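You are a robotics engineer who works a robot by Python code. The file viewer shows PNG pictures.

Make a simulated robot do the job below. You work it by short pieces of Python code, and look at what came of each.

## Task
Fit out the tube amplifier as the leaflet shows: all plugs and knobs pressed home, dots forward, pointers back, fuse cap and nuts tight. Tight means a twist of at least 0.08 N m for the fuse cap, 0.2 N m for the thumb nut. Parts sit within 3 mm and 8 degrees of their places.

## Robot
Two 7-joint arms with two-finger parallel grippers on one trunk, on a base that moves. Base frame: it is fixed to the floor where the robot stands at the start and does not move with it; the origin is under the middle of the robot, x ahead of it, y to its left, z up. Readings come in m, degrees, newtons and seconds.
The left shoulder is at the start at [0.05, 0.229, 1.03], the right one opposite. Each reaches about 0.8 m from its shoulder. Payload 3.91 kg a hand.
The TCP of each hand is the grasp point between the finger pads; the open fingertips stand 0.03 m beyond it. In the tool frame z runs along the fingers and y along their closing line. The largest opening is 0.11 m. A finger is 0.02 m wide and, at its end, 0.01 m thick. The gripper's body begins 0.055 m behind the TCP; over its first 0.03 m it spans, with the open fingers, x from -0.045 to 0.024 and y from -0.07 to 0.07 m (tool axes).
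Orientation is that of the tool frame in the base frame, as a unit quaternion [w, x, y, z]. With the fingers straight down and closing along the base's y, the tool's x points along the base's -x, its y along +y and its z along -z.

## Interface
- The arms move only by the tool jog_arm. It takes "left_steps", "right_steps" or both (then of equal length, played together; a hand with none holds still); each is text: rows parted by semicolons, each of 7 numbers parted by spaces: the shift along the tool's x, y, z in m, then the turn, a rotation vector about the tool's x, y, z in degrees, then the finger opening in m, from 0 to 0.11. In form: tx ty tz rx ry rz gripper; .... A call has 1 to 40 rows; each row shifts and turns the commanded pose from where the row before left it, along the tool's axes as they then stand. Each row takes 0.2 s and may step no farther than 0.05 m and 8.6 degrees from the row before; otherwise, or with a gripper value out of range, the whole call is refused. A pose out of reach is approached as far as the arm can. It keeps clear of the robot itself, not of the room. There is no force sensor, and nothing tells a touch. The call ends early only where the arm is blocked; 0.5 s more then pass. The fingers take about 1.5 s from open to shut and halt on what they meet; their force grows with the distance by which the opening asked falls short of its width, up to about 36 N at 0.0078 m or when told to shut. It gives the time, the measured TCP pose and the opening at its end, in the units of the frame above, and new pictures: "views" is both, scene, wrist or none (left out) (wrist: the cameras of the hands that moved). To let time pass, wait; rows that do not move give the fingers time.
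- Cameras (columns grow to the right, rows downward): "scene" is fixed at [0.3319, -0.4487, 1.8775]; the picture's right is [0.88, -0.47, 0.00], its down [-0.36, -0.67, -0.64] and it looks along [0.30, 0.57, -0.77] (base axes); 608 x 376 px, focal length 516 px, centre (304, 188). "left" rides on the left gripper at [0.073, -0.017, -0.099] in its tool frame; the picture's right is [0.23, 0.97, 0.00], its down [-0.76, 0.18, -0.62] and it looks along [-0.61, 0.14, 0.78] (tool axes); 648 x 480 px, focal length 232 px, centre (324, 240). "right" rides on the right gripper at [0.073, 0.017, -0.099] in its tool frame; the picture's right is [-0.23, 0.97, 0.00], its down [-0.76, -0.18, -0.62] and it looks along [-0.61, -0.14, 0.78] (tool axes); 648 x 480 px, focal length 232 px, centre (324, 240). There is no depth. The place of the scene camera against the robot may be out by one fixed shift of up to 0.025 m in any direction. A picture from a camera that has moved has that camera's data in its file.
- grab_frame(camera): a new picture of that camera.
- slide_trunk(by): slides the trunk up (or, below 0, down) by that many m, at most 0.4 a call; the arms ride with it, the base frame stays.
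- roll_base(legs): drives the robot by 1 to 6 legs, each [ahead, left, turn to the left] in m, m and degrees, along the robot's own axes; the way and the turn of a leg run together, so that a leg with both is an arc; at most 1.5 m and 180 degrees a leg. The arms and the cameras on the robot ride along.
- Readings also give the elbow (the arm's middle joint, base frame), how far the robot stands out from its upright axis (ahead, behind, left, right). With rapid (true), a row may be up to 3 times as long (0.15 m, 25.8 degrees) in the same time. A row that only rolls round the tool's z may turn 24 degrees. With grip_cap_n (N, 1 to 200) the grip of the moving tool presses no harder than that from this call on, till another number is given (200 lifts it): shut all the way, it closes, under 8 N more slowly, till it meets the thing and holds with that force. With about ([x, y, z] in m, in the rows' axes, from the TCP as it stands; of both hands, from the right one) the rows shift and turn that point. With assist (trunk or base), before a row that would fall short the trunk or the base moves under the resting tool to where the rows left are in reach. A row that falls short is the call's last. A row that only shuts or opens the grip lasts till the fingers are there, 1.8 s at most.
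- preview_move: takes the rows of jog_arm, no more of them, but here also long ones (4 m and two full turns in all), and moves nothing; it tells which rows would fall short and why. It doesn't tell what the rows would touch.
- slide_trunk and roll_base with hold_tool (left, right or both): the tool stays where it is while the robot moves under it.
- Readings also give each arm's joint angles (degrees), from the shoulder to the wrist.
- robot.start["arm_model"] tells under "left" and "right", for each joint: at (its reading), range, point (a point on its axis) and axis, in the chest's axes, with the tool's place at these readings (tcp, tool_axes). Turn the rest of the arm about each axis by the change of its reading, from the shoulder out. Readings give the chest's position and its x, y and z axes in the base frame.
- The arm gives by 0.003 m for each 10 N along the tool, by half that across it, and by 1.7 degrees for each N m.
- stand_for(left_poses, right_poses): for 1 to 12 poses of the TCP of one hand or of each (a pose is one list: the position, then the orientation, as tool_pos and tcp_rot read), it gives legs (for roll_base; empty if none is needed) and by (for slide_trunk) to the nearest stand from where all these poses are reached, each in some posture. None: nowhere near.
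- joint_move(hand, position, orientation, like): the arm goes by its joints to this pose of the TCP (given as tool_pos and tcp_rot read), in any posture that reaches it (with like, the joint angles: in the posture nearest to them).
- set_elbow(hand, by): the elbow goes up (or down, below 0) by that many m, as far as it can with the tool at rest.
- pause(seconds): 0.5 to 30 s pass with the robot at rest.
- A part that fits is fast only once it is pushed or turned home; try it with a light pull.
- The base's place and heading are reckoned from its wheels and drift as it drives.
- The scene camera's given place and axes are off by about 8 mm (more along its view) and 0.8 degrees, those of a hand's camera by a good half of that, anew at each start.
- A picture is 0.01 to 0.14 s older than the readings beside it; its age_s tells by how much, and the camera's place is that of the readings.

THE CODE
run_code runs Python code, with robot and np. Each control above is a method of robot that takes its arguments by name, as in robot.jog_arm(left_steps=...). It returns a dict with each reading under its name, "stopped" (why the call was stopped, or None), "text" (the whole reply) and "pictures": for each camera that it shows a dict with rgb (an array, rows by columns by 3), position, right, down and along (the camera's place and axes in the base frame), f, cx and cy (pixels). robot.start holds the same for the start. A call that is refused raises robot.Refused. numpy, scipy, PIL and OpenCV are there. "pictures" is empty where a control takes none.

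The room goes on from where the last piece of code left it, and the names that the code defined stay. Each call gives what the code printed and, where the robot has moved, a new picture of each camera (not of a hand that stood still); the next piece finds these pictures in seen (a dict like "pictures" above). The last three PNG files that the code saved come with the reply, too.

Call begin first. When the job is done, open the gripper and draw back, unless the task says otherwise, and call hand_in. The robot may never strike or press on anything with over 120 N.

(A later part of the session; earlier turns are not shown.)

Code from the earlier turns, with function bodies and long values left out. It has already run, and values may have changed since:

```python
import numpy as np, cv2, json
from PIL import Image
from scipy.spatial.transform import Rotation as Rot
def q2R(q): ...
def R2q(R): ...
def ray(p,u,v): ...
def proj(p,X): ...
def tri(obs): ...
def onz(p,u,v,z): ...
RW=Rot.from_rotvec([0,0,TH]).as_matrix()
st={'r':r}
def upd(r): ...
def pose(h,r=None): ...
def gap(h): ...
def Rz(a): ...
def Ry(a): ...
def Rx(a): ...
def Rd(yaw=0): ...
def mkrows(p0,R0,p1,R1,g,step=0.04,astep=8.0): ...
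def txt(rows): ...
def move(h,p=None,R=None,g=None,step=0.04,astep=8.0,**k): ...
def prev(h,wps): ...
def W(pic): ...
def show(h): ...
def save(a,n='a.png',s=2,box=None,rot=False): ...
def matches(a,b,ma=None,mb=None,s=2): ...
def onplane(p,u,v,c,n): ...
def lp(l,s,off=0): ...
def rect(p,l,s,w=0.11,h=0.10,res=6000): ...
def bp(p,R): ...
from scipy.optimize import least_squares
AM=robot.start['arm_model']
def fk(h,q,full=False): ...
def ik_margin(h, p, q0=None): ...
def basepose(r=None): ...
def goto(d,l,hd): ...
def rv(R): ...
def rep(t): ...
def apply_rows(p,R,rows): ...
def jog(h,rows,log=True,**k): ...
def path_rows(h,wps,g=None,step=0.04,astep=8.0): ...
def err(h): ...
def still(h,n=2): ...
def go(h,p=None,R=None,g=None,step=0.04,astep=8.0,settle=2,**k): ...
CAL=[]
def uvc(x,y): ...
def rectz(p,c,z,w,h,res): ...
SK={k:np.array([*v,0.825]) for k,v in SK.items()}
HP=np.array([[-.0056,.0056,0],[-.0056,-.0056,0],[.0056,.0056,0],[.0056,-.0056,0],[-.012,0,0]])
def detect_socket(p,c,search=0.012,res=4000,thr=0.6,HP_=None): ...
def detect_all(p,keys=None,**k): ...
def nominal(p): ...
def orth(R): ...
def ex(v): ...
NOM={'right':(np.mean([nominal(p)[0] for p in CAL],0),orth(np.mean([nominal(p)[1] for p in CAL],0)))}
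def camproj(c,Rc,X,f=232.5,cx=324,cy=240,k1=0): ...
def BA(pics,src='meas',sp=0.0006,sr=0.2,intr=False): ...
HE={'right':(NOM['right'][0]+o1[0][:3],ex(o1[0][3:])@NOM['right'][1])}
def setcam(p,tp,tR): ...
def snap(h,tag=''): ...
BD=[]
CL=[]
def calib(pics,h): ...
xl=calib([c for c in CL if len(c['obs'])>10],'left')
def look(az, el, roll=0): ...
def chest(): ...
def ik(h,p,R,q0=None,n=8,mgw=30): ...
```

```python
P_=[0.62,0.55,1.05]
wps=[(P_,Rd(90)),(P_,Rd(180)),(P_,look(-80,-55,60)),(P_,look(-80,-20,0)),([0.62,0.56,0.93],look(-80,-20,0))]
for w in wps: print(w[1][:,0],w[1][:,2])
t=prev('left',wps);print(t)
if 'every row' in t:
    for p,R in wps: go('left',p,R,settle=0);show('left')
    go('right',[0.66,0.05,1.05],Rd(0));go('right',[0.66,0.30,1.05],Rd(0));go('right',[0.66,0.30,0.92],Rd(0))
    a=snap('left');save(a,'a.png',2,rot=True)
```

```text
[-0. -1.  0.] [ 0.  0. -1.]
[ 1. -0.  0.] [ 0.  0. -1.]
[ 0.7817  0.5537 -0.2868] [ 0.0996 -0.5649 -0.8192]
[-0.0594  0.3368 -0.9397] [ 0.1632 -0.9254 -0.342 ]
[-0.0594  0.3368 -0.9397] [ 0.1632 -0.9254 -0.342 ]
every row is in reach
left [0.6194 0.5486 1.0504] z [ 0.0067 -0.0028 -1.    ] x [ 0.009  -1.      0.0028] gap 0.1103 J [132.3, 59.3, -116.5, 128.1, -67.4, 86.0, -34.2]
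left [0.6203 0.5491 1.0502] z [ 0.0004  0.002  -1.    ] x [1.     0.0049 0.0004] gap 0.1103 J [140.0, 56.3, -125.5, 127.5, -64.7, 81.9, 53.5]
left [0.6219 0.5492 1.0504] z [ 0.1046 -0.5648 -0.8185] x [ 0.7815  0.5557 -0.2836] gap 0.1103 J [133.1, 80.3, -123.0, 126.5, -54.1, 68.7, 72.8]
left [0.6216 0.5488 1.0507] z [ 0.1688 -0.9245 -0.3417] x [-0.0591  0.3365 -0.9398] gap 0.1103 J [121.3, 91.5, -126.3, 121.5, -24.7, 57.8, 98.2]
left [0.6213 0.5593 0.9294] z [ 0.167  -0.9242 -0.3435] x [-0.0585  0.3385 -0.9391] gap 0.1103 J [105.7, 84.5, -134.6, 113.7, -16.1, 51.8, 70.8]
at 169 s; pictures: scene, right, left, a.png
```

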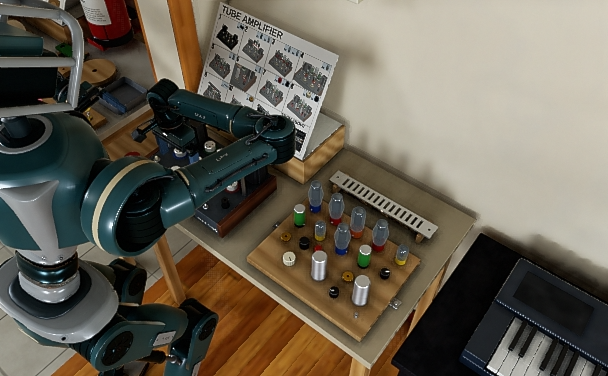

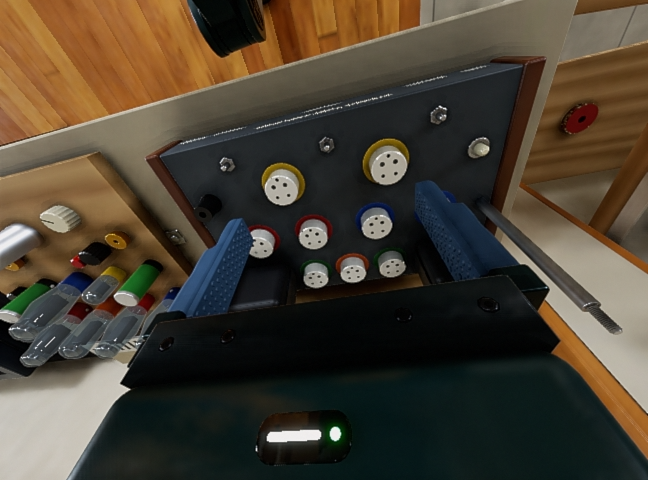

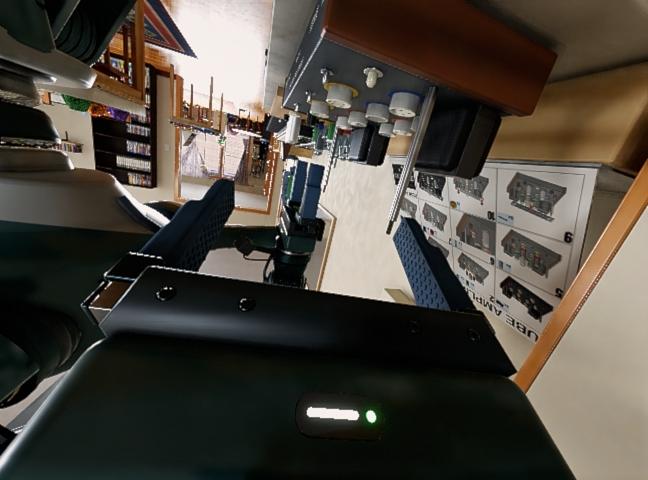

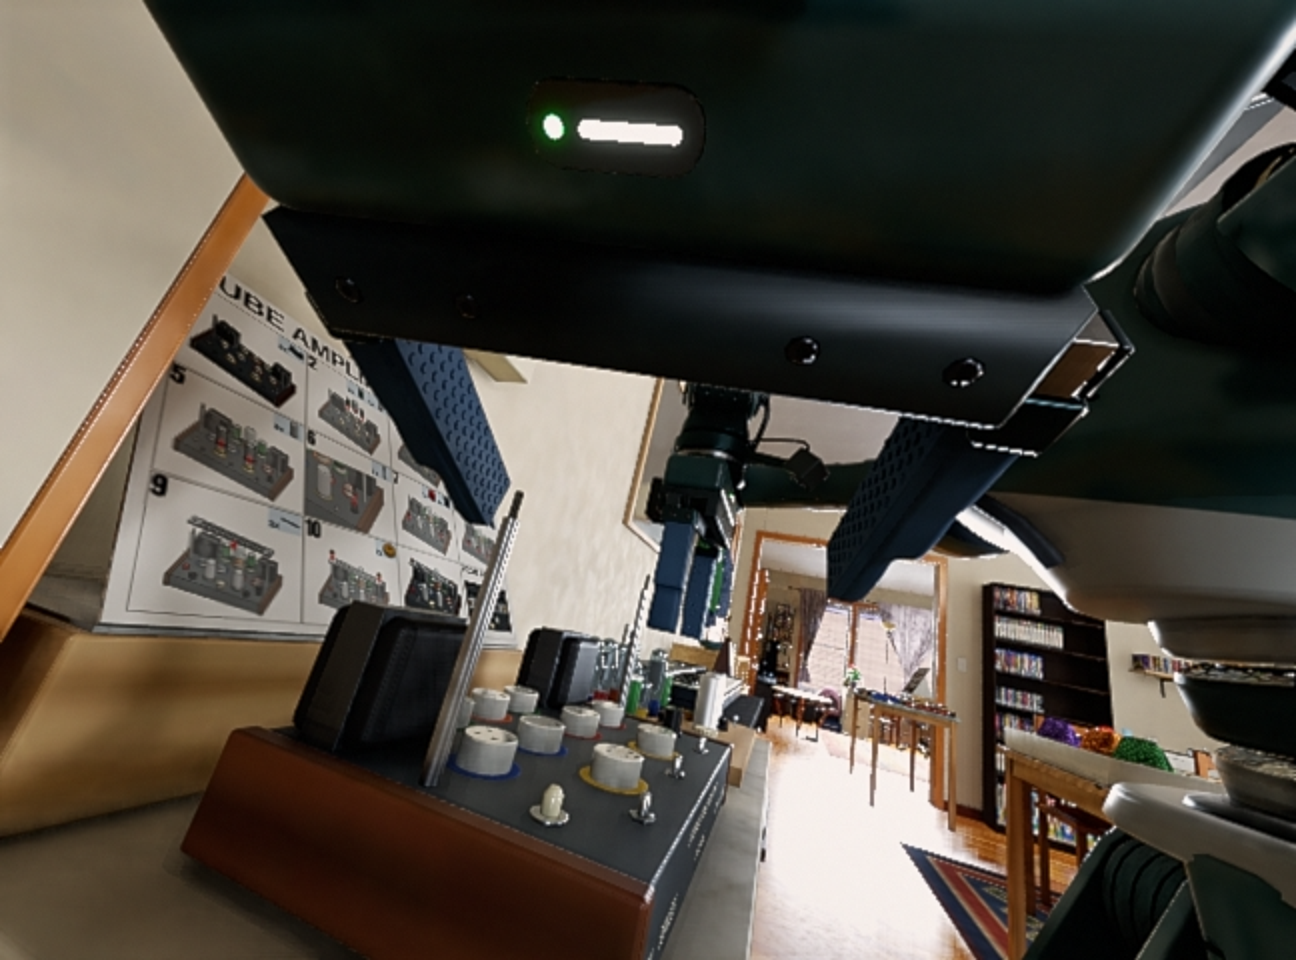

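```python
def rectp(p,o,ex_,ey_,w,h,res):
    # plane through o (image centre), ex_ = image right, ey_ = image down
    xx,yy=np.meshgrid((np.arange(int(w*res))+.5)/res-w/2,(np.arange(int(h*res))+.5)/res-h/2)
    X=np.array(o)+xx[...,None]*np.array(ex_)+yy[...,None]*np.array(ey_)
    uv=proj(p,X.reshape(-1,3)).reshape(*xx.shape,2).astype(np.float32)-0.5
    return cv2.remap(p['rgb'],uv[...,0],uv[...,1],cv2.INTER_CUBIC)
def gam(im,g=0.55): return (255*(im/255.)**g).astype(np.uint8)
def grid(im,w,h,res,x0=0,y0=0,step=0.02):
    im=np.ascontiguousarray(im)
    for x in np.arange(-1,1,step):
        u=int(round((x-x0+w/2)*res))
        if 0<=u<im.shape[1]: im[::4,u]=(255,255,0);cv2.putText(im,'%d'%round(x*1000),(u+2,12),0,0.4,(255,0,0))
    for y in np.arange(-1,1,step):
        v=int(round((y-y0+h/2)*res))
        if 0<=v<im.shape[0]: im[v,::4]=(255,255,0);cv2.putText(im,'%d'%round(y*1000),(2,v-2),0,0.4,(255,0,0))
    return im
go('left',[0.62,0.52,0.95],look(-88,-15,0))
outs=[]
for yaw,g in((0,0.11),(-90,0.11),(-90,0.035)):
    go('right',[0.60,0.33,0.90],Rd(yaw),g=g,settle=6)
    a=snap('left');tp,tR=pose('right')
    e=tR[:,0] if yaw==0 else tR[:,1]
    outs.append(grid(gam(rectp(a,tp-tR[:,2]*0.07,e,tR[:,2],0.24,0.24,2600)),0.24,0.24,2600,0,-0.07))
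    print(gap('right'))
save(np.hstack(outs[:2]),'a.png',1);save(outs[2],'b.png',1)
```

```text
0.1097
0.1097
0.0347
at 179 s; pictures: scene, right, left, a.png, b.png
```

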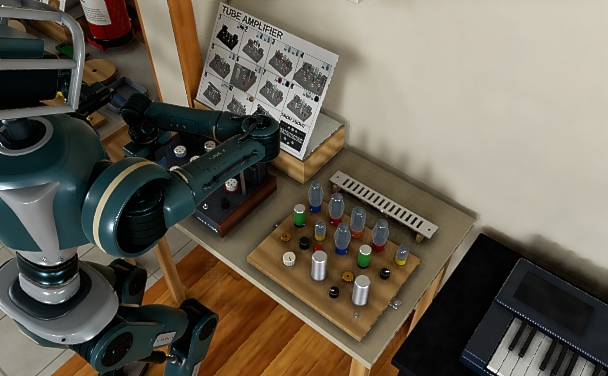

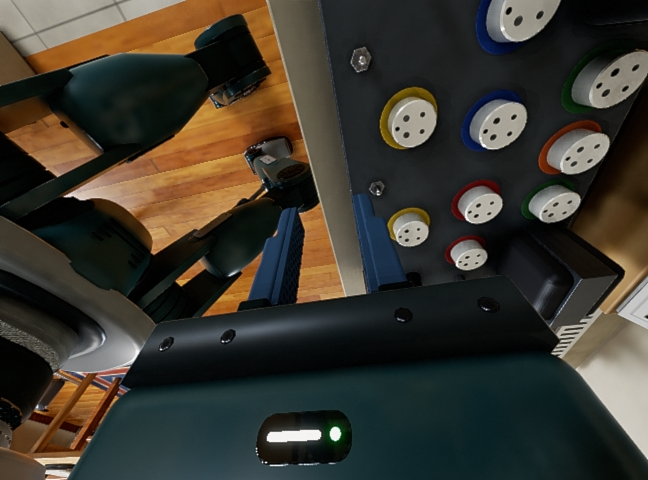

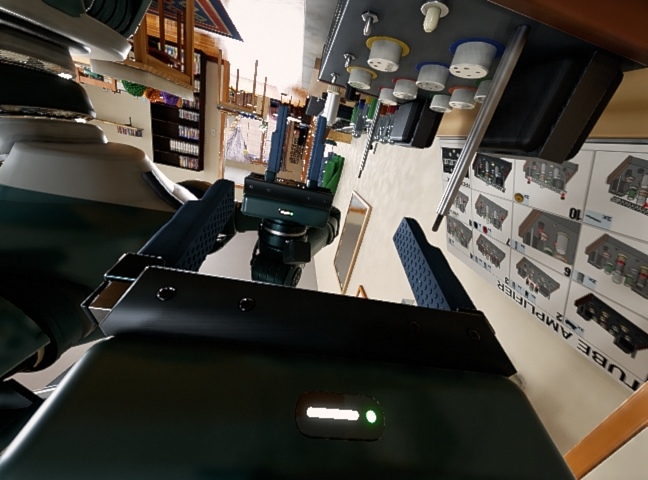

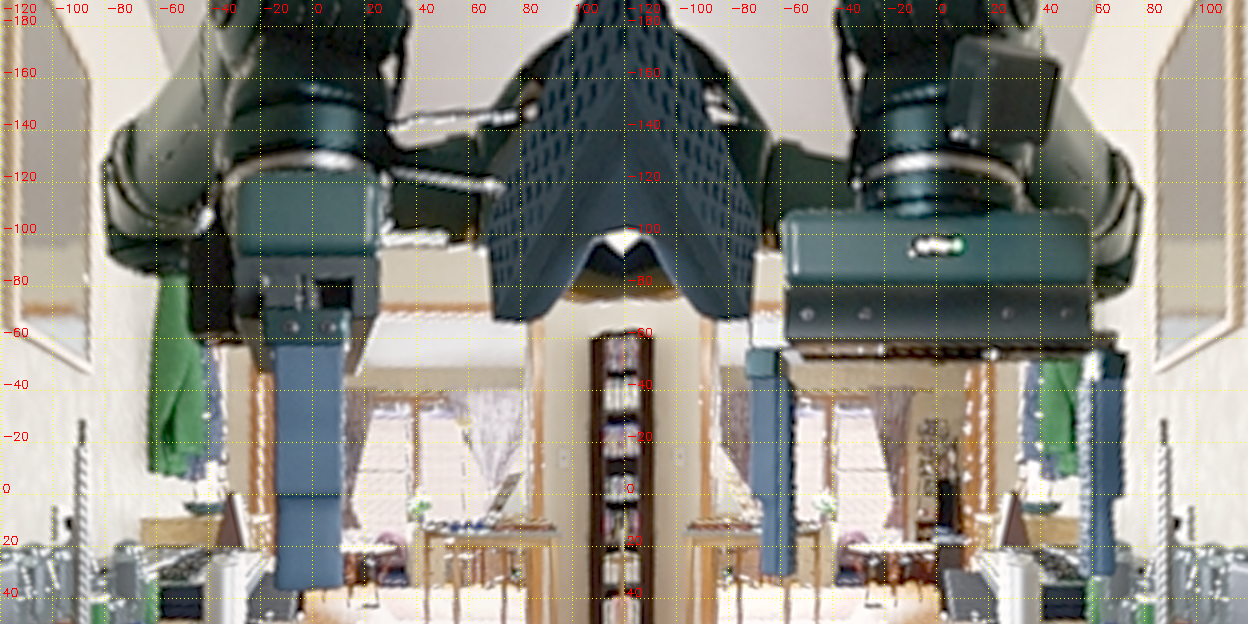

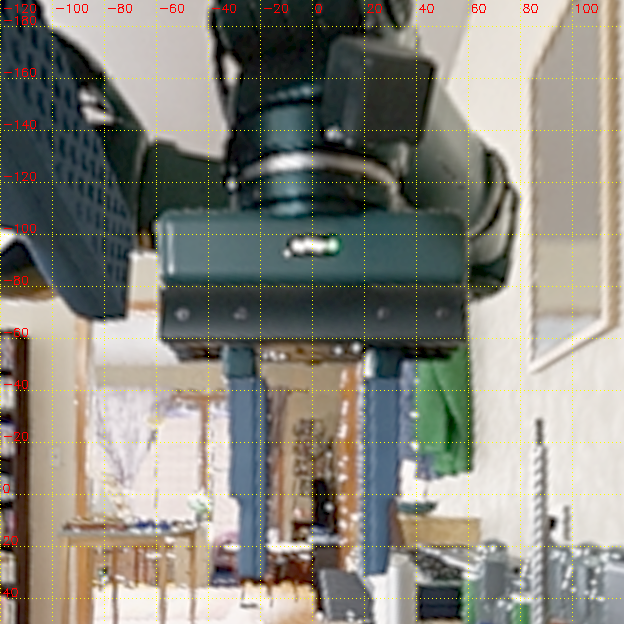

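```python
go('right',[0.66,0.30,1.03],Rd(0),g=0.06)
A,B,C=BD[0],BD[1],BD[4]
def T(*o): 
    return tri([(p,*uvc(x,y)) for p,x,y in o])
PT={}
for n,o in dict(
 cream=[(A,702,171),(B,1222,37),(C,624,653)],
 knobF=[(A,236,276),(B,683,155)],
 knobB=[(A,265,641),(B,575,583),(C,1231,198)],
 nutL=[(A,877,309),(C,480,578)],
 nutR=[(A,327,450),(B,708,363),(C,978,468)],
 cap=[(A,733,399),(B,1183,300),(C,585,530)],
 jewel=[(A,629,446),(B,1037,353),(C,678,479)],
 canL=[(A,379,339),(B,980,192),(C,840,679)],
 canR=[(B,478,358),(C,1238,592)],
 gL=[(A,935,552),(C,348,476)],
 gR=[(A,342,668),(B,729,596),(C,1080,300)],
 fuse=[(A,-3,276),(B,406,160)],
 yF=[(A,718,575),(B,1152,490),(C,572,408)],
 bF=[(A,505,690),(C,830,390)],
 bB=[(A,962,780),(C,110,185)],
 rL=[(A,758,808),(C,425,90)],
 o=[(A,574,826),(B,955,767),(C,790,10)],
 dotgL=[(A,851,496),(B,1243,418),(C,446,410)],
 dotgR=[(A,427,584),(B,758,517),(C,951,287)],
 boardBL=[(C,131,73),(BD[3],0,0)][:1]*1+[(B,1330,620)],
 boardFR=[(B,243,33),(C,1282,645)],
 ).items():
    X,e=T(*o);PT[n]=X;print(n,X,e)
A,B=CAL[1],CAL[6]
for n,o in dict(holder=[(A,251,526),(B,1128,488)],shaftM=[(A,644,290),(B,705,641)],shaftL=[(A,1022,177),(B,455,695)],lamp=[(A,1160,294),(B,328,634)],trL=[(A,1002,843),(B,47,72)]).items():
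    X,e=T(*o);PT[n]=X;print(n,X,e)
save(np.vstack([gam(CAL[i]['rgb'][:300],0.7) for i in (0,7)]),'a.png',2)
```

```text
cream [ 0.6669 -0.0589  0.7774] [0.0004, 0.0007, 0.0006]
knobF [ 0.6602 -0.2019  0.7806] [0.0002, 0.0002]
knobB [ 0.7804 -0.2711  0.7781] [0.0006, 0.001, 0.0006]
nutL [ 0.7127 -0.0113  0.7765] [0.0, 0.0]
nutR [ 0.7145 -0.2047  0.7751] [0.0001, 0.0002, 0.0003]
cap [ 0.7267 -0.0605  0.7852] [0.0003, 0.0002, 0.0002]
jewel [ 0.7352 -0.0983  0.7773] [0.001, 0.001, 0.0009]
canL [ 0.6806 -0.1413  0.8422] [0.0009, 0.0001, 0.0009]
canR [ 0.6873 -0.2596  0.8415] [0.0002, 0.0002]
gL [ 0.7738 -0.0072  0.8272] [0.0, 0.0]
gR [ 0.774  -0.2107  0.826 ] [0.0003, 0.0004, 0.0006]
fuse [ 0.6437 -0.2805  0.772 ] [0.0001, 0.0001]
yF [ 0.7739 -0.0746  0.8125] [0.0007, 0.0007, 0.0005]
bF [ 0.775  -0.1427  0.8584] [0.0006, 0.0006]
bB [ 0.8438 -0.0065  0.8578] [0.0001, 0.0001]
rL [ 0.8426 -0.0746  0.8583] [0.001, 0.001]
o [ 0.8403 -0.1431  0.8536] [0.0011, 0.0024, 0.0024]
dotgL [ 0.7742 -0.0223  0.7699] [0.0003, 0.0005, 0.0004]
dotgR [ 0.7735 -0.1956  0.7695] [0.0005, 0.0005, 0.0005]
boardBL [0.8728 0.0314 0.7695] [0.0047, 0.0047]
boardFR [ 0.6183 -0.3116  0.791 ] [0.0094, 0.0094]
holder [0.6755 0.1663 0.8208] [0.0002, 0.0002]
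shaftM [0.6431 0.3025 0.809 ] [0.0, 0.0]
shaftL [0.6413 0.4015 0.8103] [0.0015, 0.0015]
lamp [0.6762 0.4397 0.8069] [0.0, 0.0]
trL [0.8169 0.3829 0.8714] [0.0008, 0.0008]
at 181 s; pictures: scene, right, a.png
```

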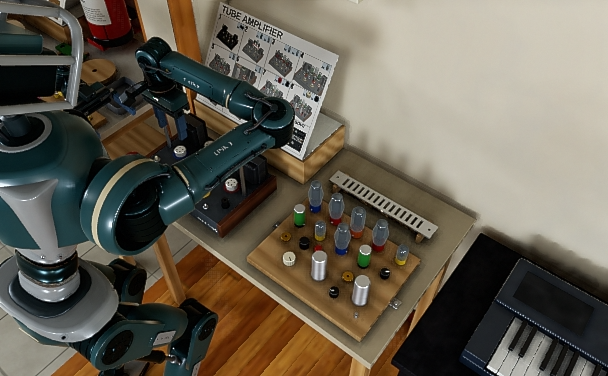

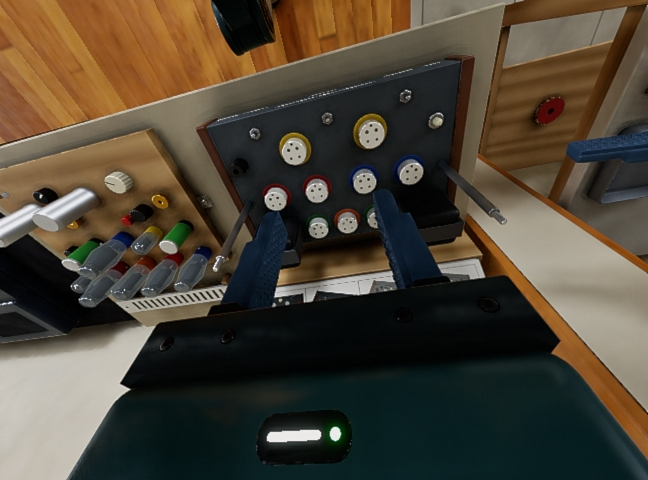

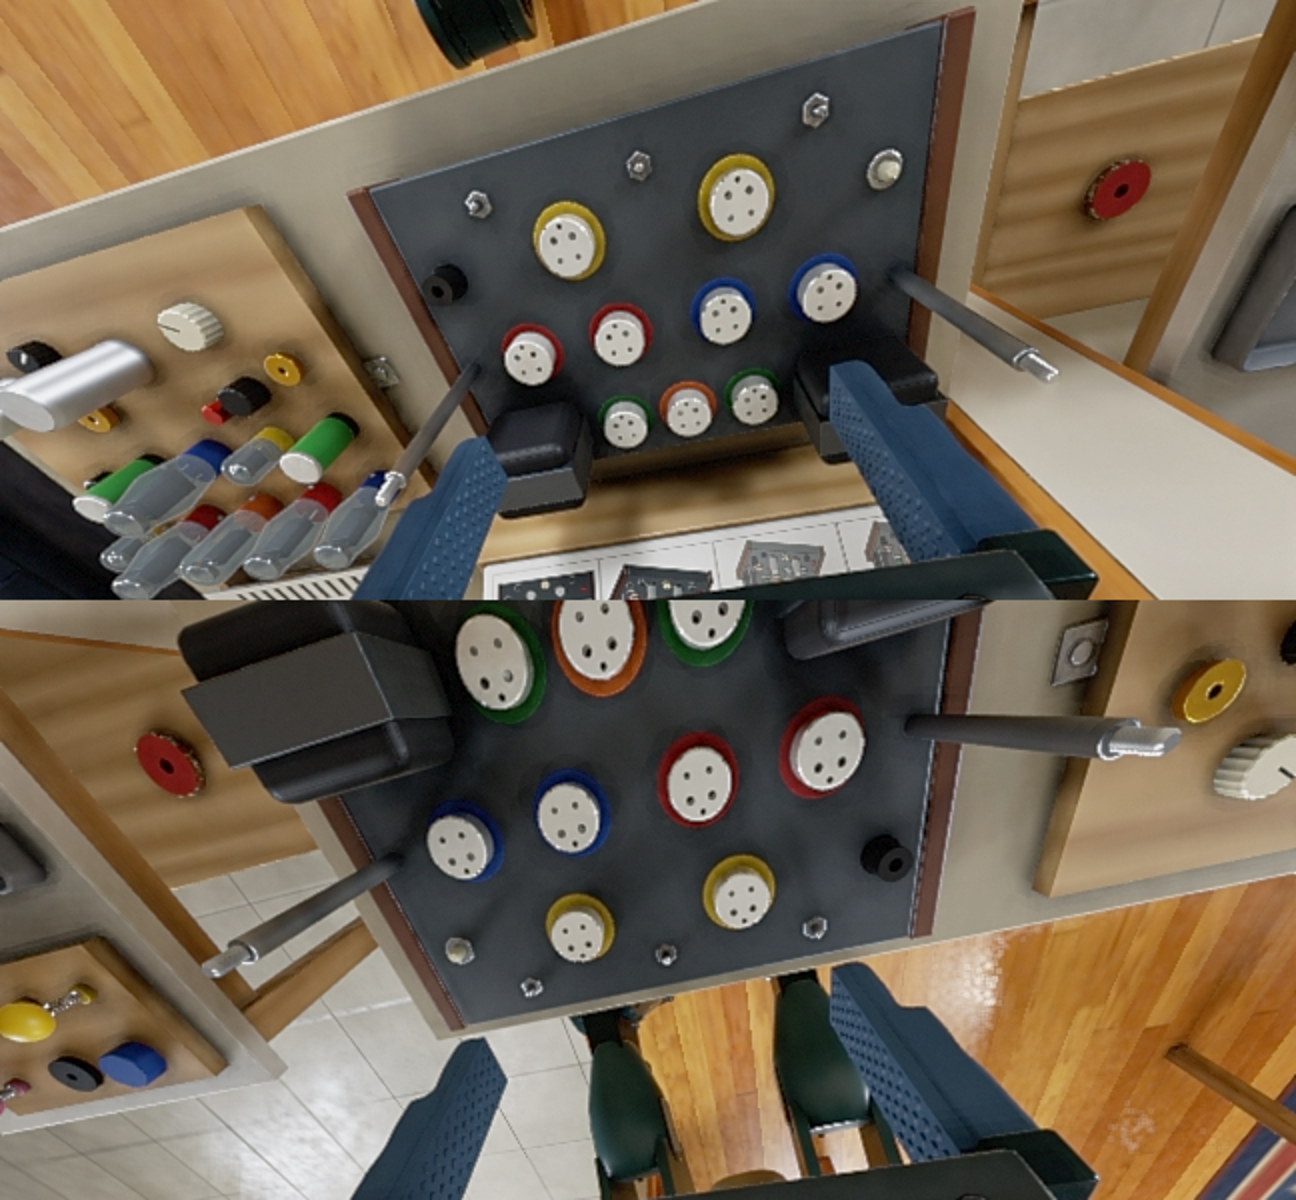

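```python
A,B=CAL[0],CAL[7]
for n,o in dict(postL=[(A,1050,373),(B,209,368)],postR=[(A,383,500),(B,1172,140)],shL=[(A,1027,361),(B,240,351)],shR=[(A,394,482),(B,1113,139)],baseL=[(A,901,279),(B,392,263)],baseR=[(A,473,371),(B,917,126)],ampFR=[(A,369,189),(B,910,338)],ampFL=[(A,941,22),(B,466,428)],boardFL=[(A,246,206),(B,1052,297)]).items():
    X,e=tri([(p,x/2,y/2) for p,x,y in o]);PT[n]=X;print(n,X,e)
go('right',[0.66,0.0,1.03],Rd(0),g=0.11)
for wps in ([([0.62,-0.12,0.98],look(-20,-60)),([0.62,-0.17,0.90],look(-20,-40))],[([0.62,-0.12,0.98],look(-20,-60)),([0.62,-0.25,0.90],look(-10,-40))],[([0.64,-0.2,0.98],look(-30,-60)),([0.64,-0.25,0.90],look(0,-45))]):
    print(prev('right',wps))
```

```text
postL [0.7367 0.452  0.9461] [0.0008, 0.0008]
postR [0.736  0.154  0.9483] [0.0007, 0.0007]
shL [0.7369 0.4506 0.9329] [0.0001, 0.0001]
shR [0.7359 0.1549 0.9331] [0.0012, 0.0012]
baseL [0.7371 0.449  0.8075] [0.0009, 0.0009]
baseR [0.7359 0.1549 0.8039] [0.0002, 0.0002]
ampFR [0.6176 0.1427 0.7965] [0.0007, 0.0007]
ampFL [0.6196 0.4604 0.8018] [0.0008, 0.0008]
boardFL [0.6067 0.0304 0.7554] [0.0022, 0.0022]
right hand would fall short: row 1, 2 (row 1: joint 4 at its end (1 is at the shoulder); short by 0.062 m and 16.0 degrees; another posture of the arm reaches the last pose; with assist the robot looks for a place from which the rows are in reach)
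right hand would fall short: row 1, 2 (row 1: joint 4 at its end (1 is at the shoulder); short by 0.062 m and 16.0 degrees; another posture of the arm reaches the last pose; with assist the robot looks for a place from which the rows are in reach)
every row is in reach
at 184 s; pictures: scene, right
```

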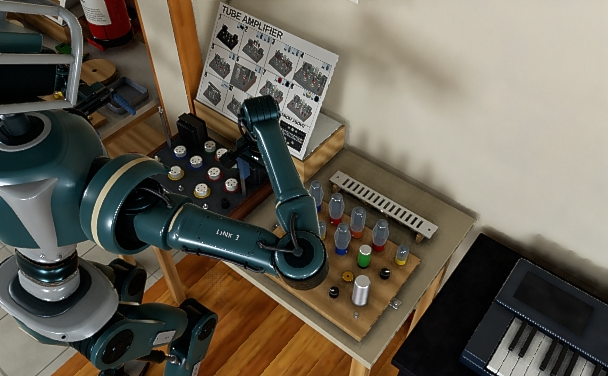

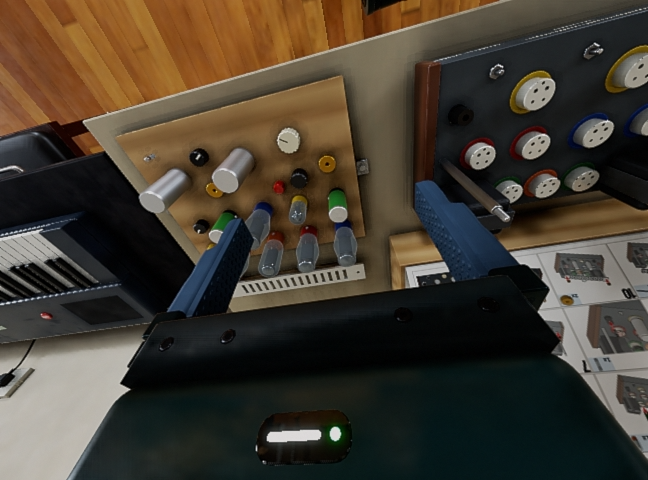

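```python
wps=[([0.64,-0.2,0.98],look(-30,-60)),([0.64,-0.25,0.92],look(0,-45)),([0.62,-0.28,0.89],look(10,-20))]
t=prev('right',wps);print(t)
if 'every row' in t:
    for p,R in wps: go('right',p,R,settle=0)
    go('right');a=snap('right','low');LOW1=a;show('right')
    save(a,'a.png',3,(100,0,548,260),rot=True)
```

```text
every row is in reach
right [ 0.6229 -0.2798  0.8905] z [ 0.9245  0.1623 -0.345 ] x [-0.3393 -0.0625 -0.9386] gap 0.1098 J [61.7, 122.6, -120.6, 101.8, -128.4, -43.0, -154.0]
at 190 s; pictures: scene, right, a.png
```

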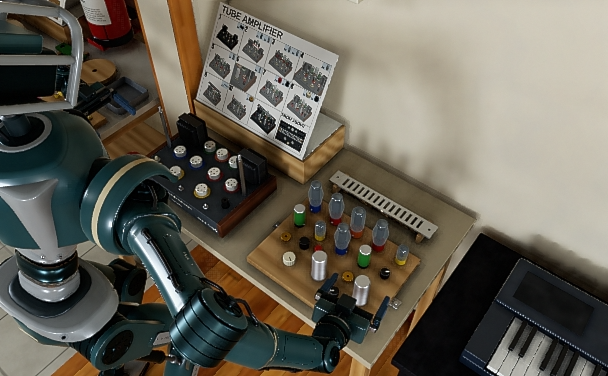

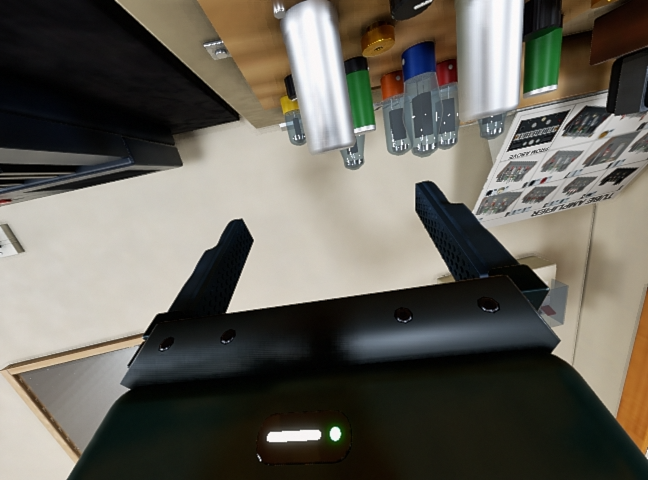

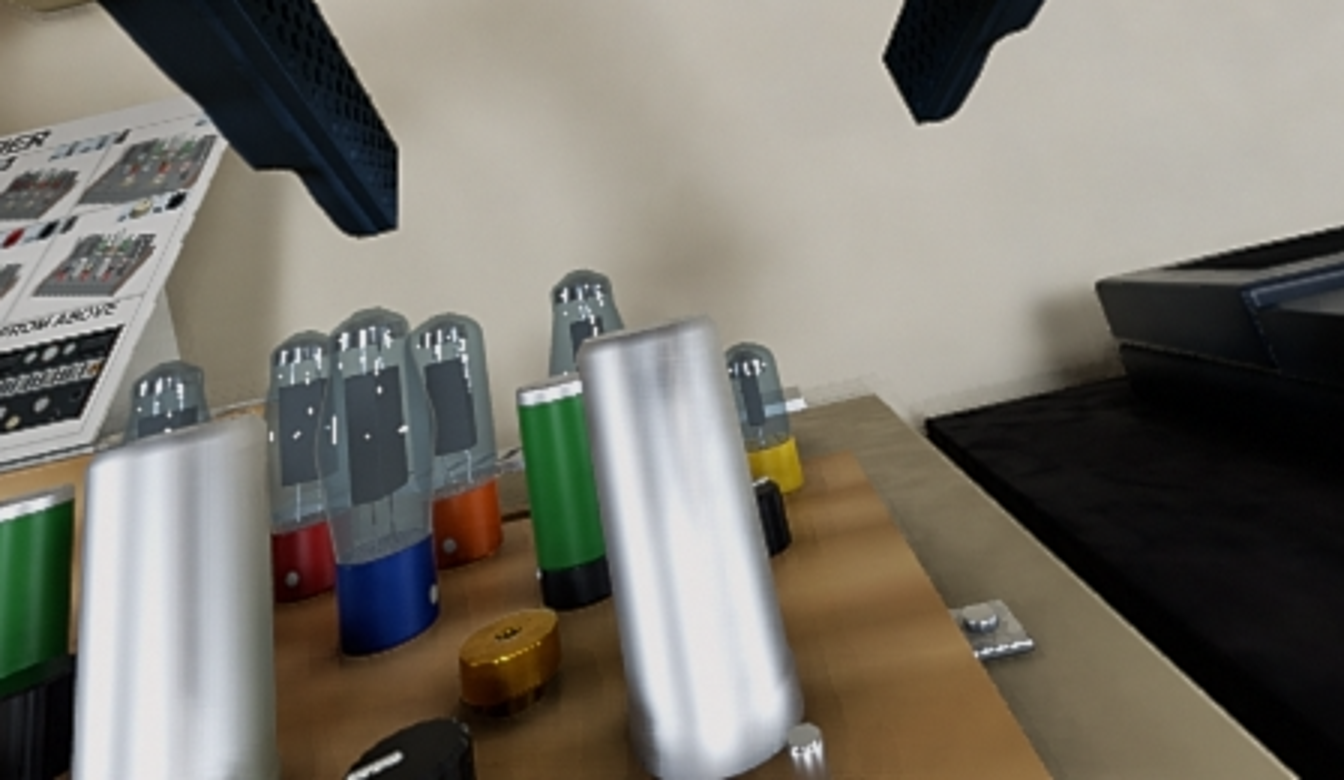

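```python
LOW=[LOW1]
for p,R in [([0.60,-0.28,0.87],look(10,-35)),([0.60,-0.20,0.88],look(-5,-35))]:
    t=prev('right',[(p,R)])
    if 'every row' not in t: print(t);continue
    go('right',p,R);LOW.append(snap('right','low'))
def side(p,c,z0,z1,w=0.06,res=5000,step=0.01,g=0.8):
    c=np.array([c[0],c[1],(z0+z1)/2]);v=c-p['position'];v[2]=0;v/=np.linalg.norm(v)
    e=np.array([v[1],-v[0],0])
    im=np.ascontiguousarray(gam(rectp(p,c,e,[0,0,-1.],w,z1-z0,res),g))
    if step:
        for z in np.arange(np.ceil(z0/step)*step,z1,step):
            y=int((z1-z)*res)
            if 0<=y<im.shape[0]: im[y,::5]=(255,255,0);cv2.putText(im,'%d'%round(z*1000),(1,y-2),0,0.4,(255,0,0))
        for x in np.arange(-0.05,0.051,step):
            u=int((x+w/2)*res)
            if 0<=u<im.shape[1]: im[::5,u]=(255,255,0)
    return im
save(np.hstack([side(LOW[0],PT['bF'],0.75,0.87),side(LOW[0],PT['o'],0.75,0.87),side(LOW[-1],PT['gR'],0.75,0.87),side(LOW[1],PT['canR'],0.75,0.87),side(LOW[-1],PT['yF'],0.75,0.87)]),'a.png',1)
save(np.hstack([side(LOW[1],PT['fuse'],0.75,0.80,0.04,8000),side(LOW[-1],PT['knobF'],0.75,0.80,0.04,8000),side(LOW[-1],PT['nutR'],0.75,0.80,0.04,8000),side(LOW[-1],PT['cream'],0.75,0.80,0.04,8000)]),'b.png',1)
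save(np.vstack([LOW[1]['rgb'][:260][::-1,::-1],LOW[-1]['rgb'][:260][::-1,::-1]]),'c.png',2)
```

```text
at 192 s; pictures: scene, right, a.png, b.png, c.png
```

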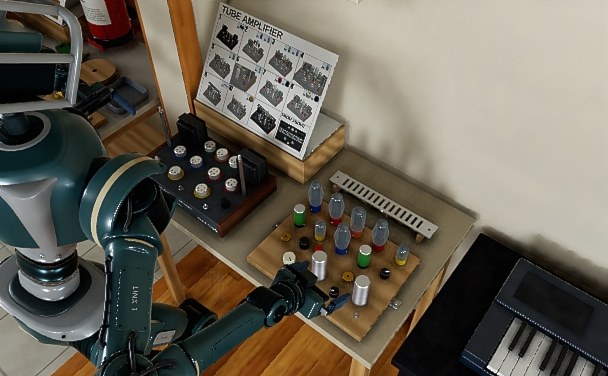

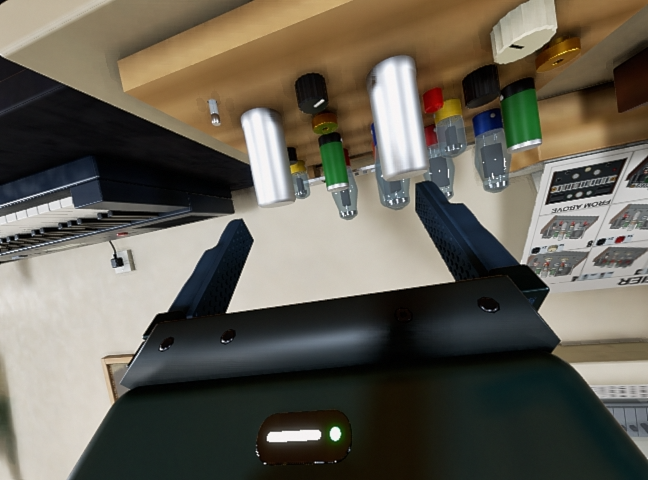

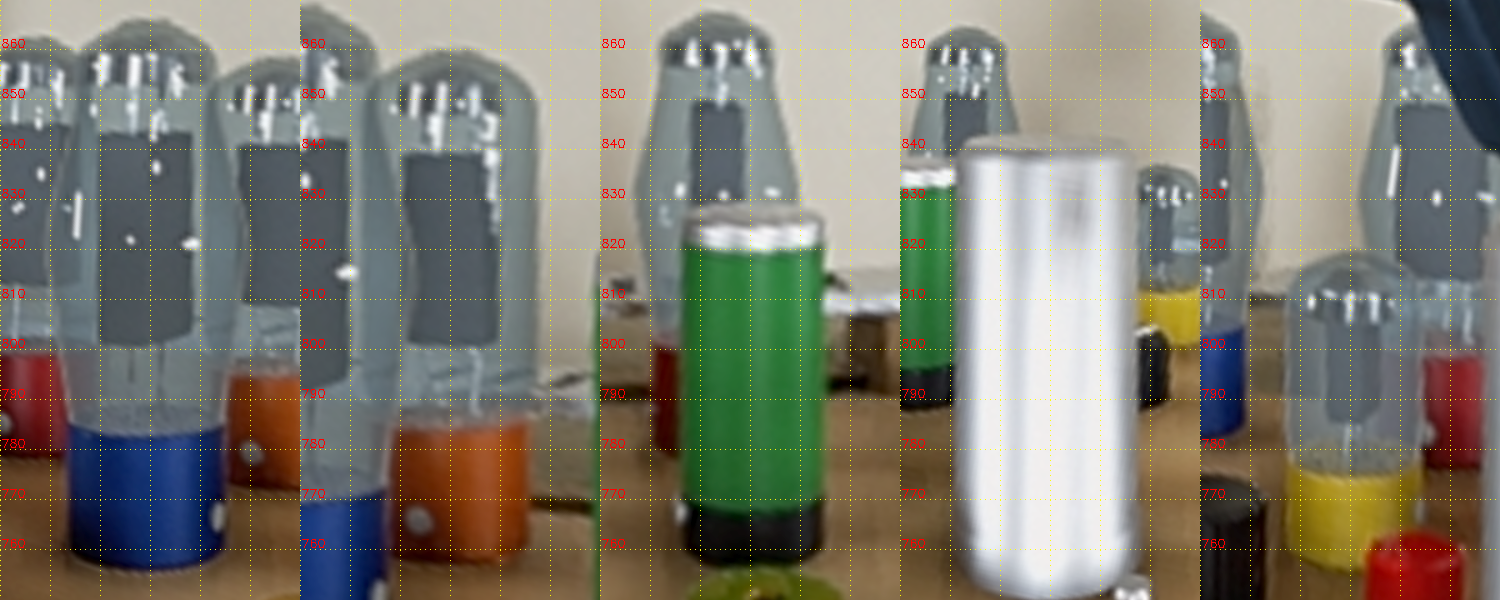

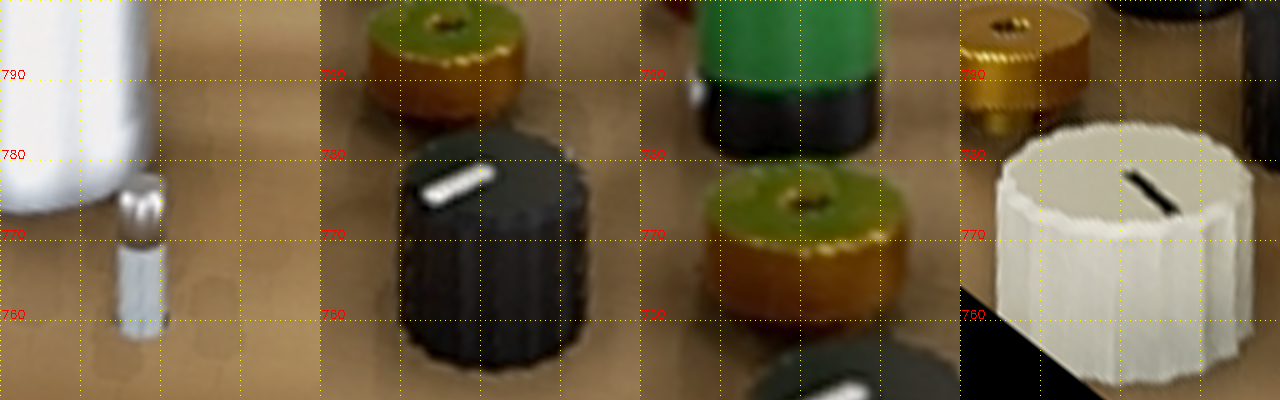

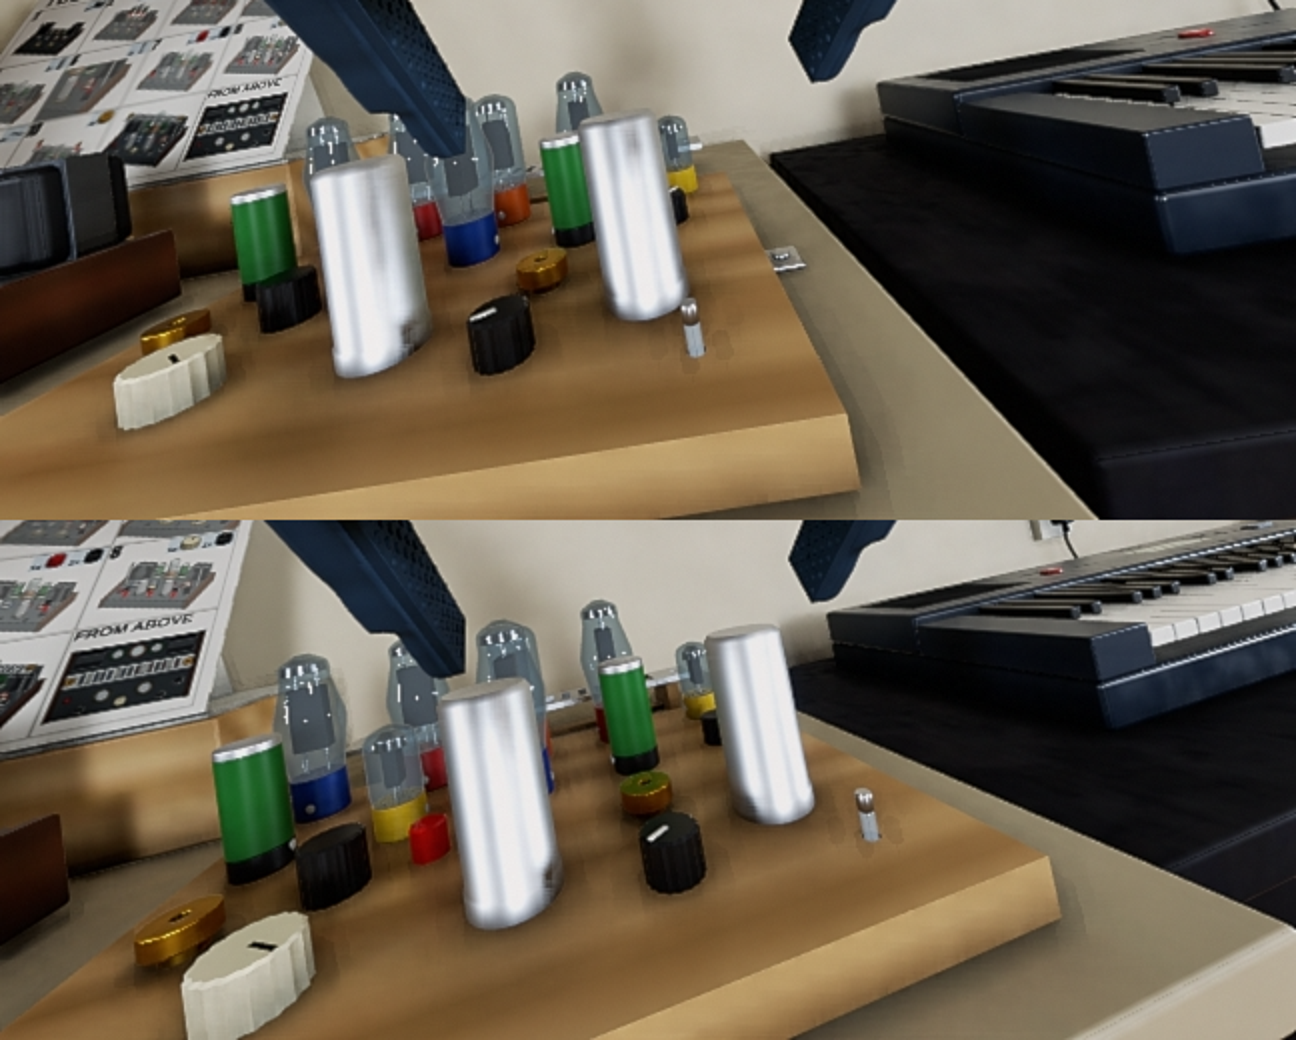

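```python
from scipy.ndimage import map_coordinates, gaussian_filter1d
go('right',[0.62,-0.2,0.96],look(-10,-55));go('right',[0.70,-0.1,0.98],Rd(0))
def model_pts(M,c,R,cam):
    # returns 3D points and 3D tangents of visible edges; M: sil=[(h0,r0,h1,r1,n)], circ=[(h,r,half-angle about camera side, n)]
    C=R.T@(cam-c);rho=np.hypot(C[0],C[1]);pc=np.arctan2(C[1],C[0]);P=[];Tn=[];ID=[]
    for k,(h0,r0,h1,r1,n) in enumerate(M.get('sil',[])):
        s=(r1-r0)/(h1-h0)
        for h in np.linspace(h0,h1,n):
            r_=r0+s*(h-h0);cs=(r_-s*(h-C[2]))/rho
            if abs(cs)>=0.98: cs=np.nan
            for sg in(1,-1):
                a=pc+sg*np.arccos(cs);P.append([r_*np.cos(a),r_*np.sin(a),h]);Tn.append([s*np.cos(a),s*np.sin(a),1]);ID.append(k)
    for k,ci in enumerate(M.get('circ',[])):
        h,r_,ha,n=ci[:4];off=np.radians(ci[4]) if len(ci)>4 else 0
        for a in pc+off+np.radians(np.linspace(-ha,ha,n,endpoint=ha<180)):
            P.append([r_*np.cos(a),r_*np.sin(a),h]);Tn.append([-np.sin(a),np.cos(a),0]);ID.append(100+k)
    return c+np.array(P)@R.T,np.array(Tn)@R.T,np.array(ID)
def edges(p,X,Tn,rng=3.0,mask=None):
    uv=proj(p,X);t=proj(p,X+Tn*1e-4)-uv;ok=np.isfinite(uv).all(1)
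    uv=np.nan_to_num(uv);t=np.nan_to_num(t,nan=1.);t/=np.linalg.norm(t,axis=1,keepdims=True)+1e-12;n=np.c_[-t[:,1],t[:,0]]
    s=np.arange(-rng-1,rng+1.01,0.125);im=p['rgb'].astype(np.float32)
    prof=0
    for o in(-0.7,0,0.7):
        q=uv[:,None]+n[:,None]*s[None,:,None]+t[:,None]*o-0.5
        prof=prof+np.stack([map_coordinates(im[...,k],[q[...,1],q[...,0]],order=1,mode='nearest') for k in range(3)],-1)/3
    g=np.linalg.norm(gaussian_filter1d(prof,4.0,axis=1,order=1),axis=2)*8
    gw=g*np.exp(-0.5*(s/(rng*0.9))**2);gw[:,abs(s)>rng]=0
    i=gw.argmax(1)
    # climb to the local maximum of g
    for _ in range(6):
        ar=np.arange(len(i));i=np.clip(i,1,len(s)-2);i=i+(g[ar,i+1]>g[ar,i])*1-(g[ar,i-1]>g[ar,i])*(g[ar,i+1]<=g[ar,i])
    i=np.clip(i,1,len(s)-2);w=g[np.arange(len(i)),i]
    ok&=(uv[:,0]>3)&(uv[:,0]<645)&(uv[:,1]>3)&(uv[:,1]<477)&(abs(s[i])<rng)&(w>3)
    if mask is not None: ok&=mask(p,X,uv)
    return uv+n*s[i][:,None],n,np.where(ok,np.clip(w/15,0,1),0)
def fit(pics,mk,x0,sig,rngs=(4,2.5,1.5,1.2),mask=None,verbose=True):
    # mk(x)->(M,c,R); sig: prior sigmas around x0
    x0=np.array(x0,float);x=x0.copy();sig=np.array(sig,float)
    for rng in rngs:
        E=[]
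        for p in pics:
            X,Tn,ID=model_pts(*mk(x),p['position']);E.append(edges(p,X,Tn,rng,mask))
        def f(y):
            xx=x0+y*sig;m=mk(xx);e=[]
            for p,(uv,n,w) in zip(pics,E):
                X,_,_=model_pts(*m,p['position']);e.append(np.nan_to_num(((proj(p,X)-uv)*n).sum(1))*w/0.3)
            return np.concatenate(e+[y])
        s=least_squares(f,(x-x0)/sig,loss='cauchy',f_scale=max(1.0,rng/1.5),diff_step=None,x_scale=1.0);x=x0+s.x*sig
    w=np.concatenate([e[2] for e in E]);res=s.fun[:len(w)][w>0.3]*0.3/w[w>0.3]
    try: sd=np.sqrt(np.diag(np.linalg.inv(s.jac.T@s.jac)))*sig
    except: sd=sig
    if verbose: print('fit',x,'sd',sd,'n',len(res),'/',len(w),'mad %.2f'%np.median(abs(res)))
    fit.E=E;fit.mad=np.median(abs(res));return x
def overlay(p,M,c,R=np.eye(3),S=7,pad=12,extra=None,g=0.75,size=None):
    X,_,_=model_pts(M,c,R,p['position']);uv=proj(p,X);uv=uv[np.isfinite(uv).all(1)]
    x0,y0=np.floor(uv.min(0)-pad).astype(int);x1,y1=np.ceil(uv.max(0)+pad).astype(int)
    if size: S=size/max(x1-x0,y1-y0);mx,my=(x0+x1)//2,(y0+y1)//2;hw=max(x1-x0,y1-y0)//2;x0,x1,y0,y1=mx-hw,mx+hw,my-hw,my+hw;S=size/(2*hw)
    im=Image.fromarray(gam(p['rgb'],g)).crop((x0,y0,x1,y1));im=np.array(im.resize((round(im.width*S),round(im.height*S)),Image.BICUBIC))
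    for u in uv: cv2.circle(im,tuple(((u-[x0,y0])*S).round().astype(int).tolist()),1,(255,0,255),-1)
    if extra is not None:
        for u in proj(p,np.array(extra)): cv2.drawMarker(im,tuple(((u-[x0,y0])*S).round().astype(int).tolist()),(255,0,0),cv2.MARKER_CROSS,9,1)
    return im
def tile(ims,n='a.png',cols=3):
    h=max(i.shape[0] for i in ims);w=max(i.shape[1] for i in ims);rows=-(-len(ims)//cols)
    o=np.zeros((rows*h,min(cols,len(ims))*w,3),np.uint8)
    for k,i in enumerate(ims): o[k//cols*h:k//cols*h+i.shape[0],k%cols*w:k%cols*w+i.shape[1]]=i
    Image.fromarray(o).save(n)
ZB=0.760
def mkG(x): return dict(sil=[(0.003,x[3],0.058,x[3],12)],circ=[(0.0005,x[3],70,12),(x[4],x[3],70,12),(x[5],x[3],70,12),(x[6],x[7],70,12,180)]),np.array(x[:3]),np.eye(3)
for nm,ps in(('gR',[BD[0],BD[1],BD[4],BD[5],LOW[2]]),('gL',[BD[0],BD[4],BD[5],LOW[1],LOW[2]])):
    x=fit(ps,mkG,[*PT[nm][:2],ZB,0.014,0.011,0.062,0.066,0.013],[.002,.002,.002,.001,.002,.002,.002,.001])
    tile([overlay(p,*mkG(x),size=420) for p in ps],nm+'.png')
```

```text
fit [ 0.7739 -0.2105  0.7614  0.0143  0.0112  0.0653  0.0657  0.0141] sd [0.     0.0001 0.0002 0.     0.0003 0.0002 0.0003 0.0001] n 335 / 360 mad 0.30
fit [ 0.7741 -0.0071  0.7607  0.014   0.012   0.0617  0.0625  0.0168] sd [0.0001 0.0001 0.0002 0.0001 0.0002 0.0002 0.0003 0.0002] n 314 / 360 mad 0.38
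at 195 s; pictures: scene, right, gR.png, gL.png
```

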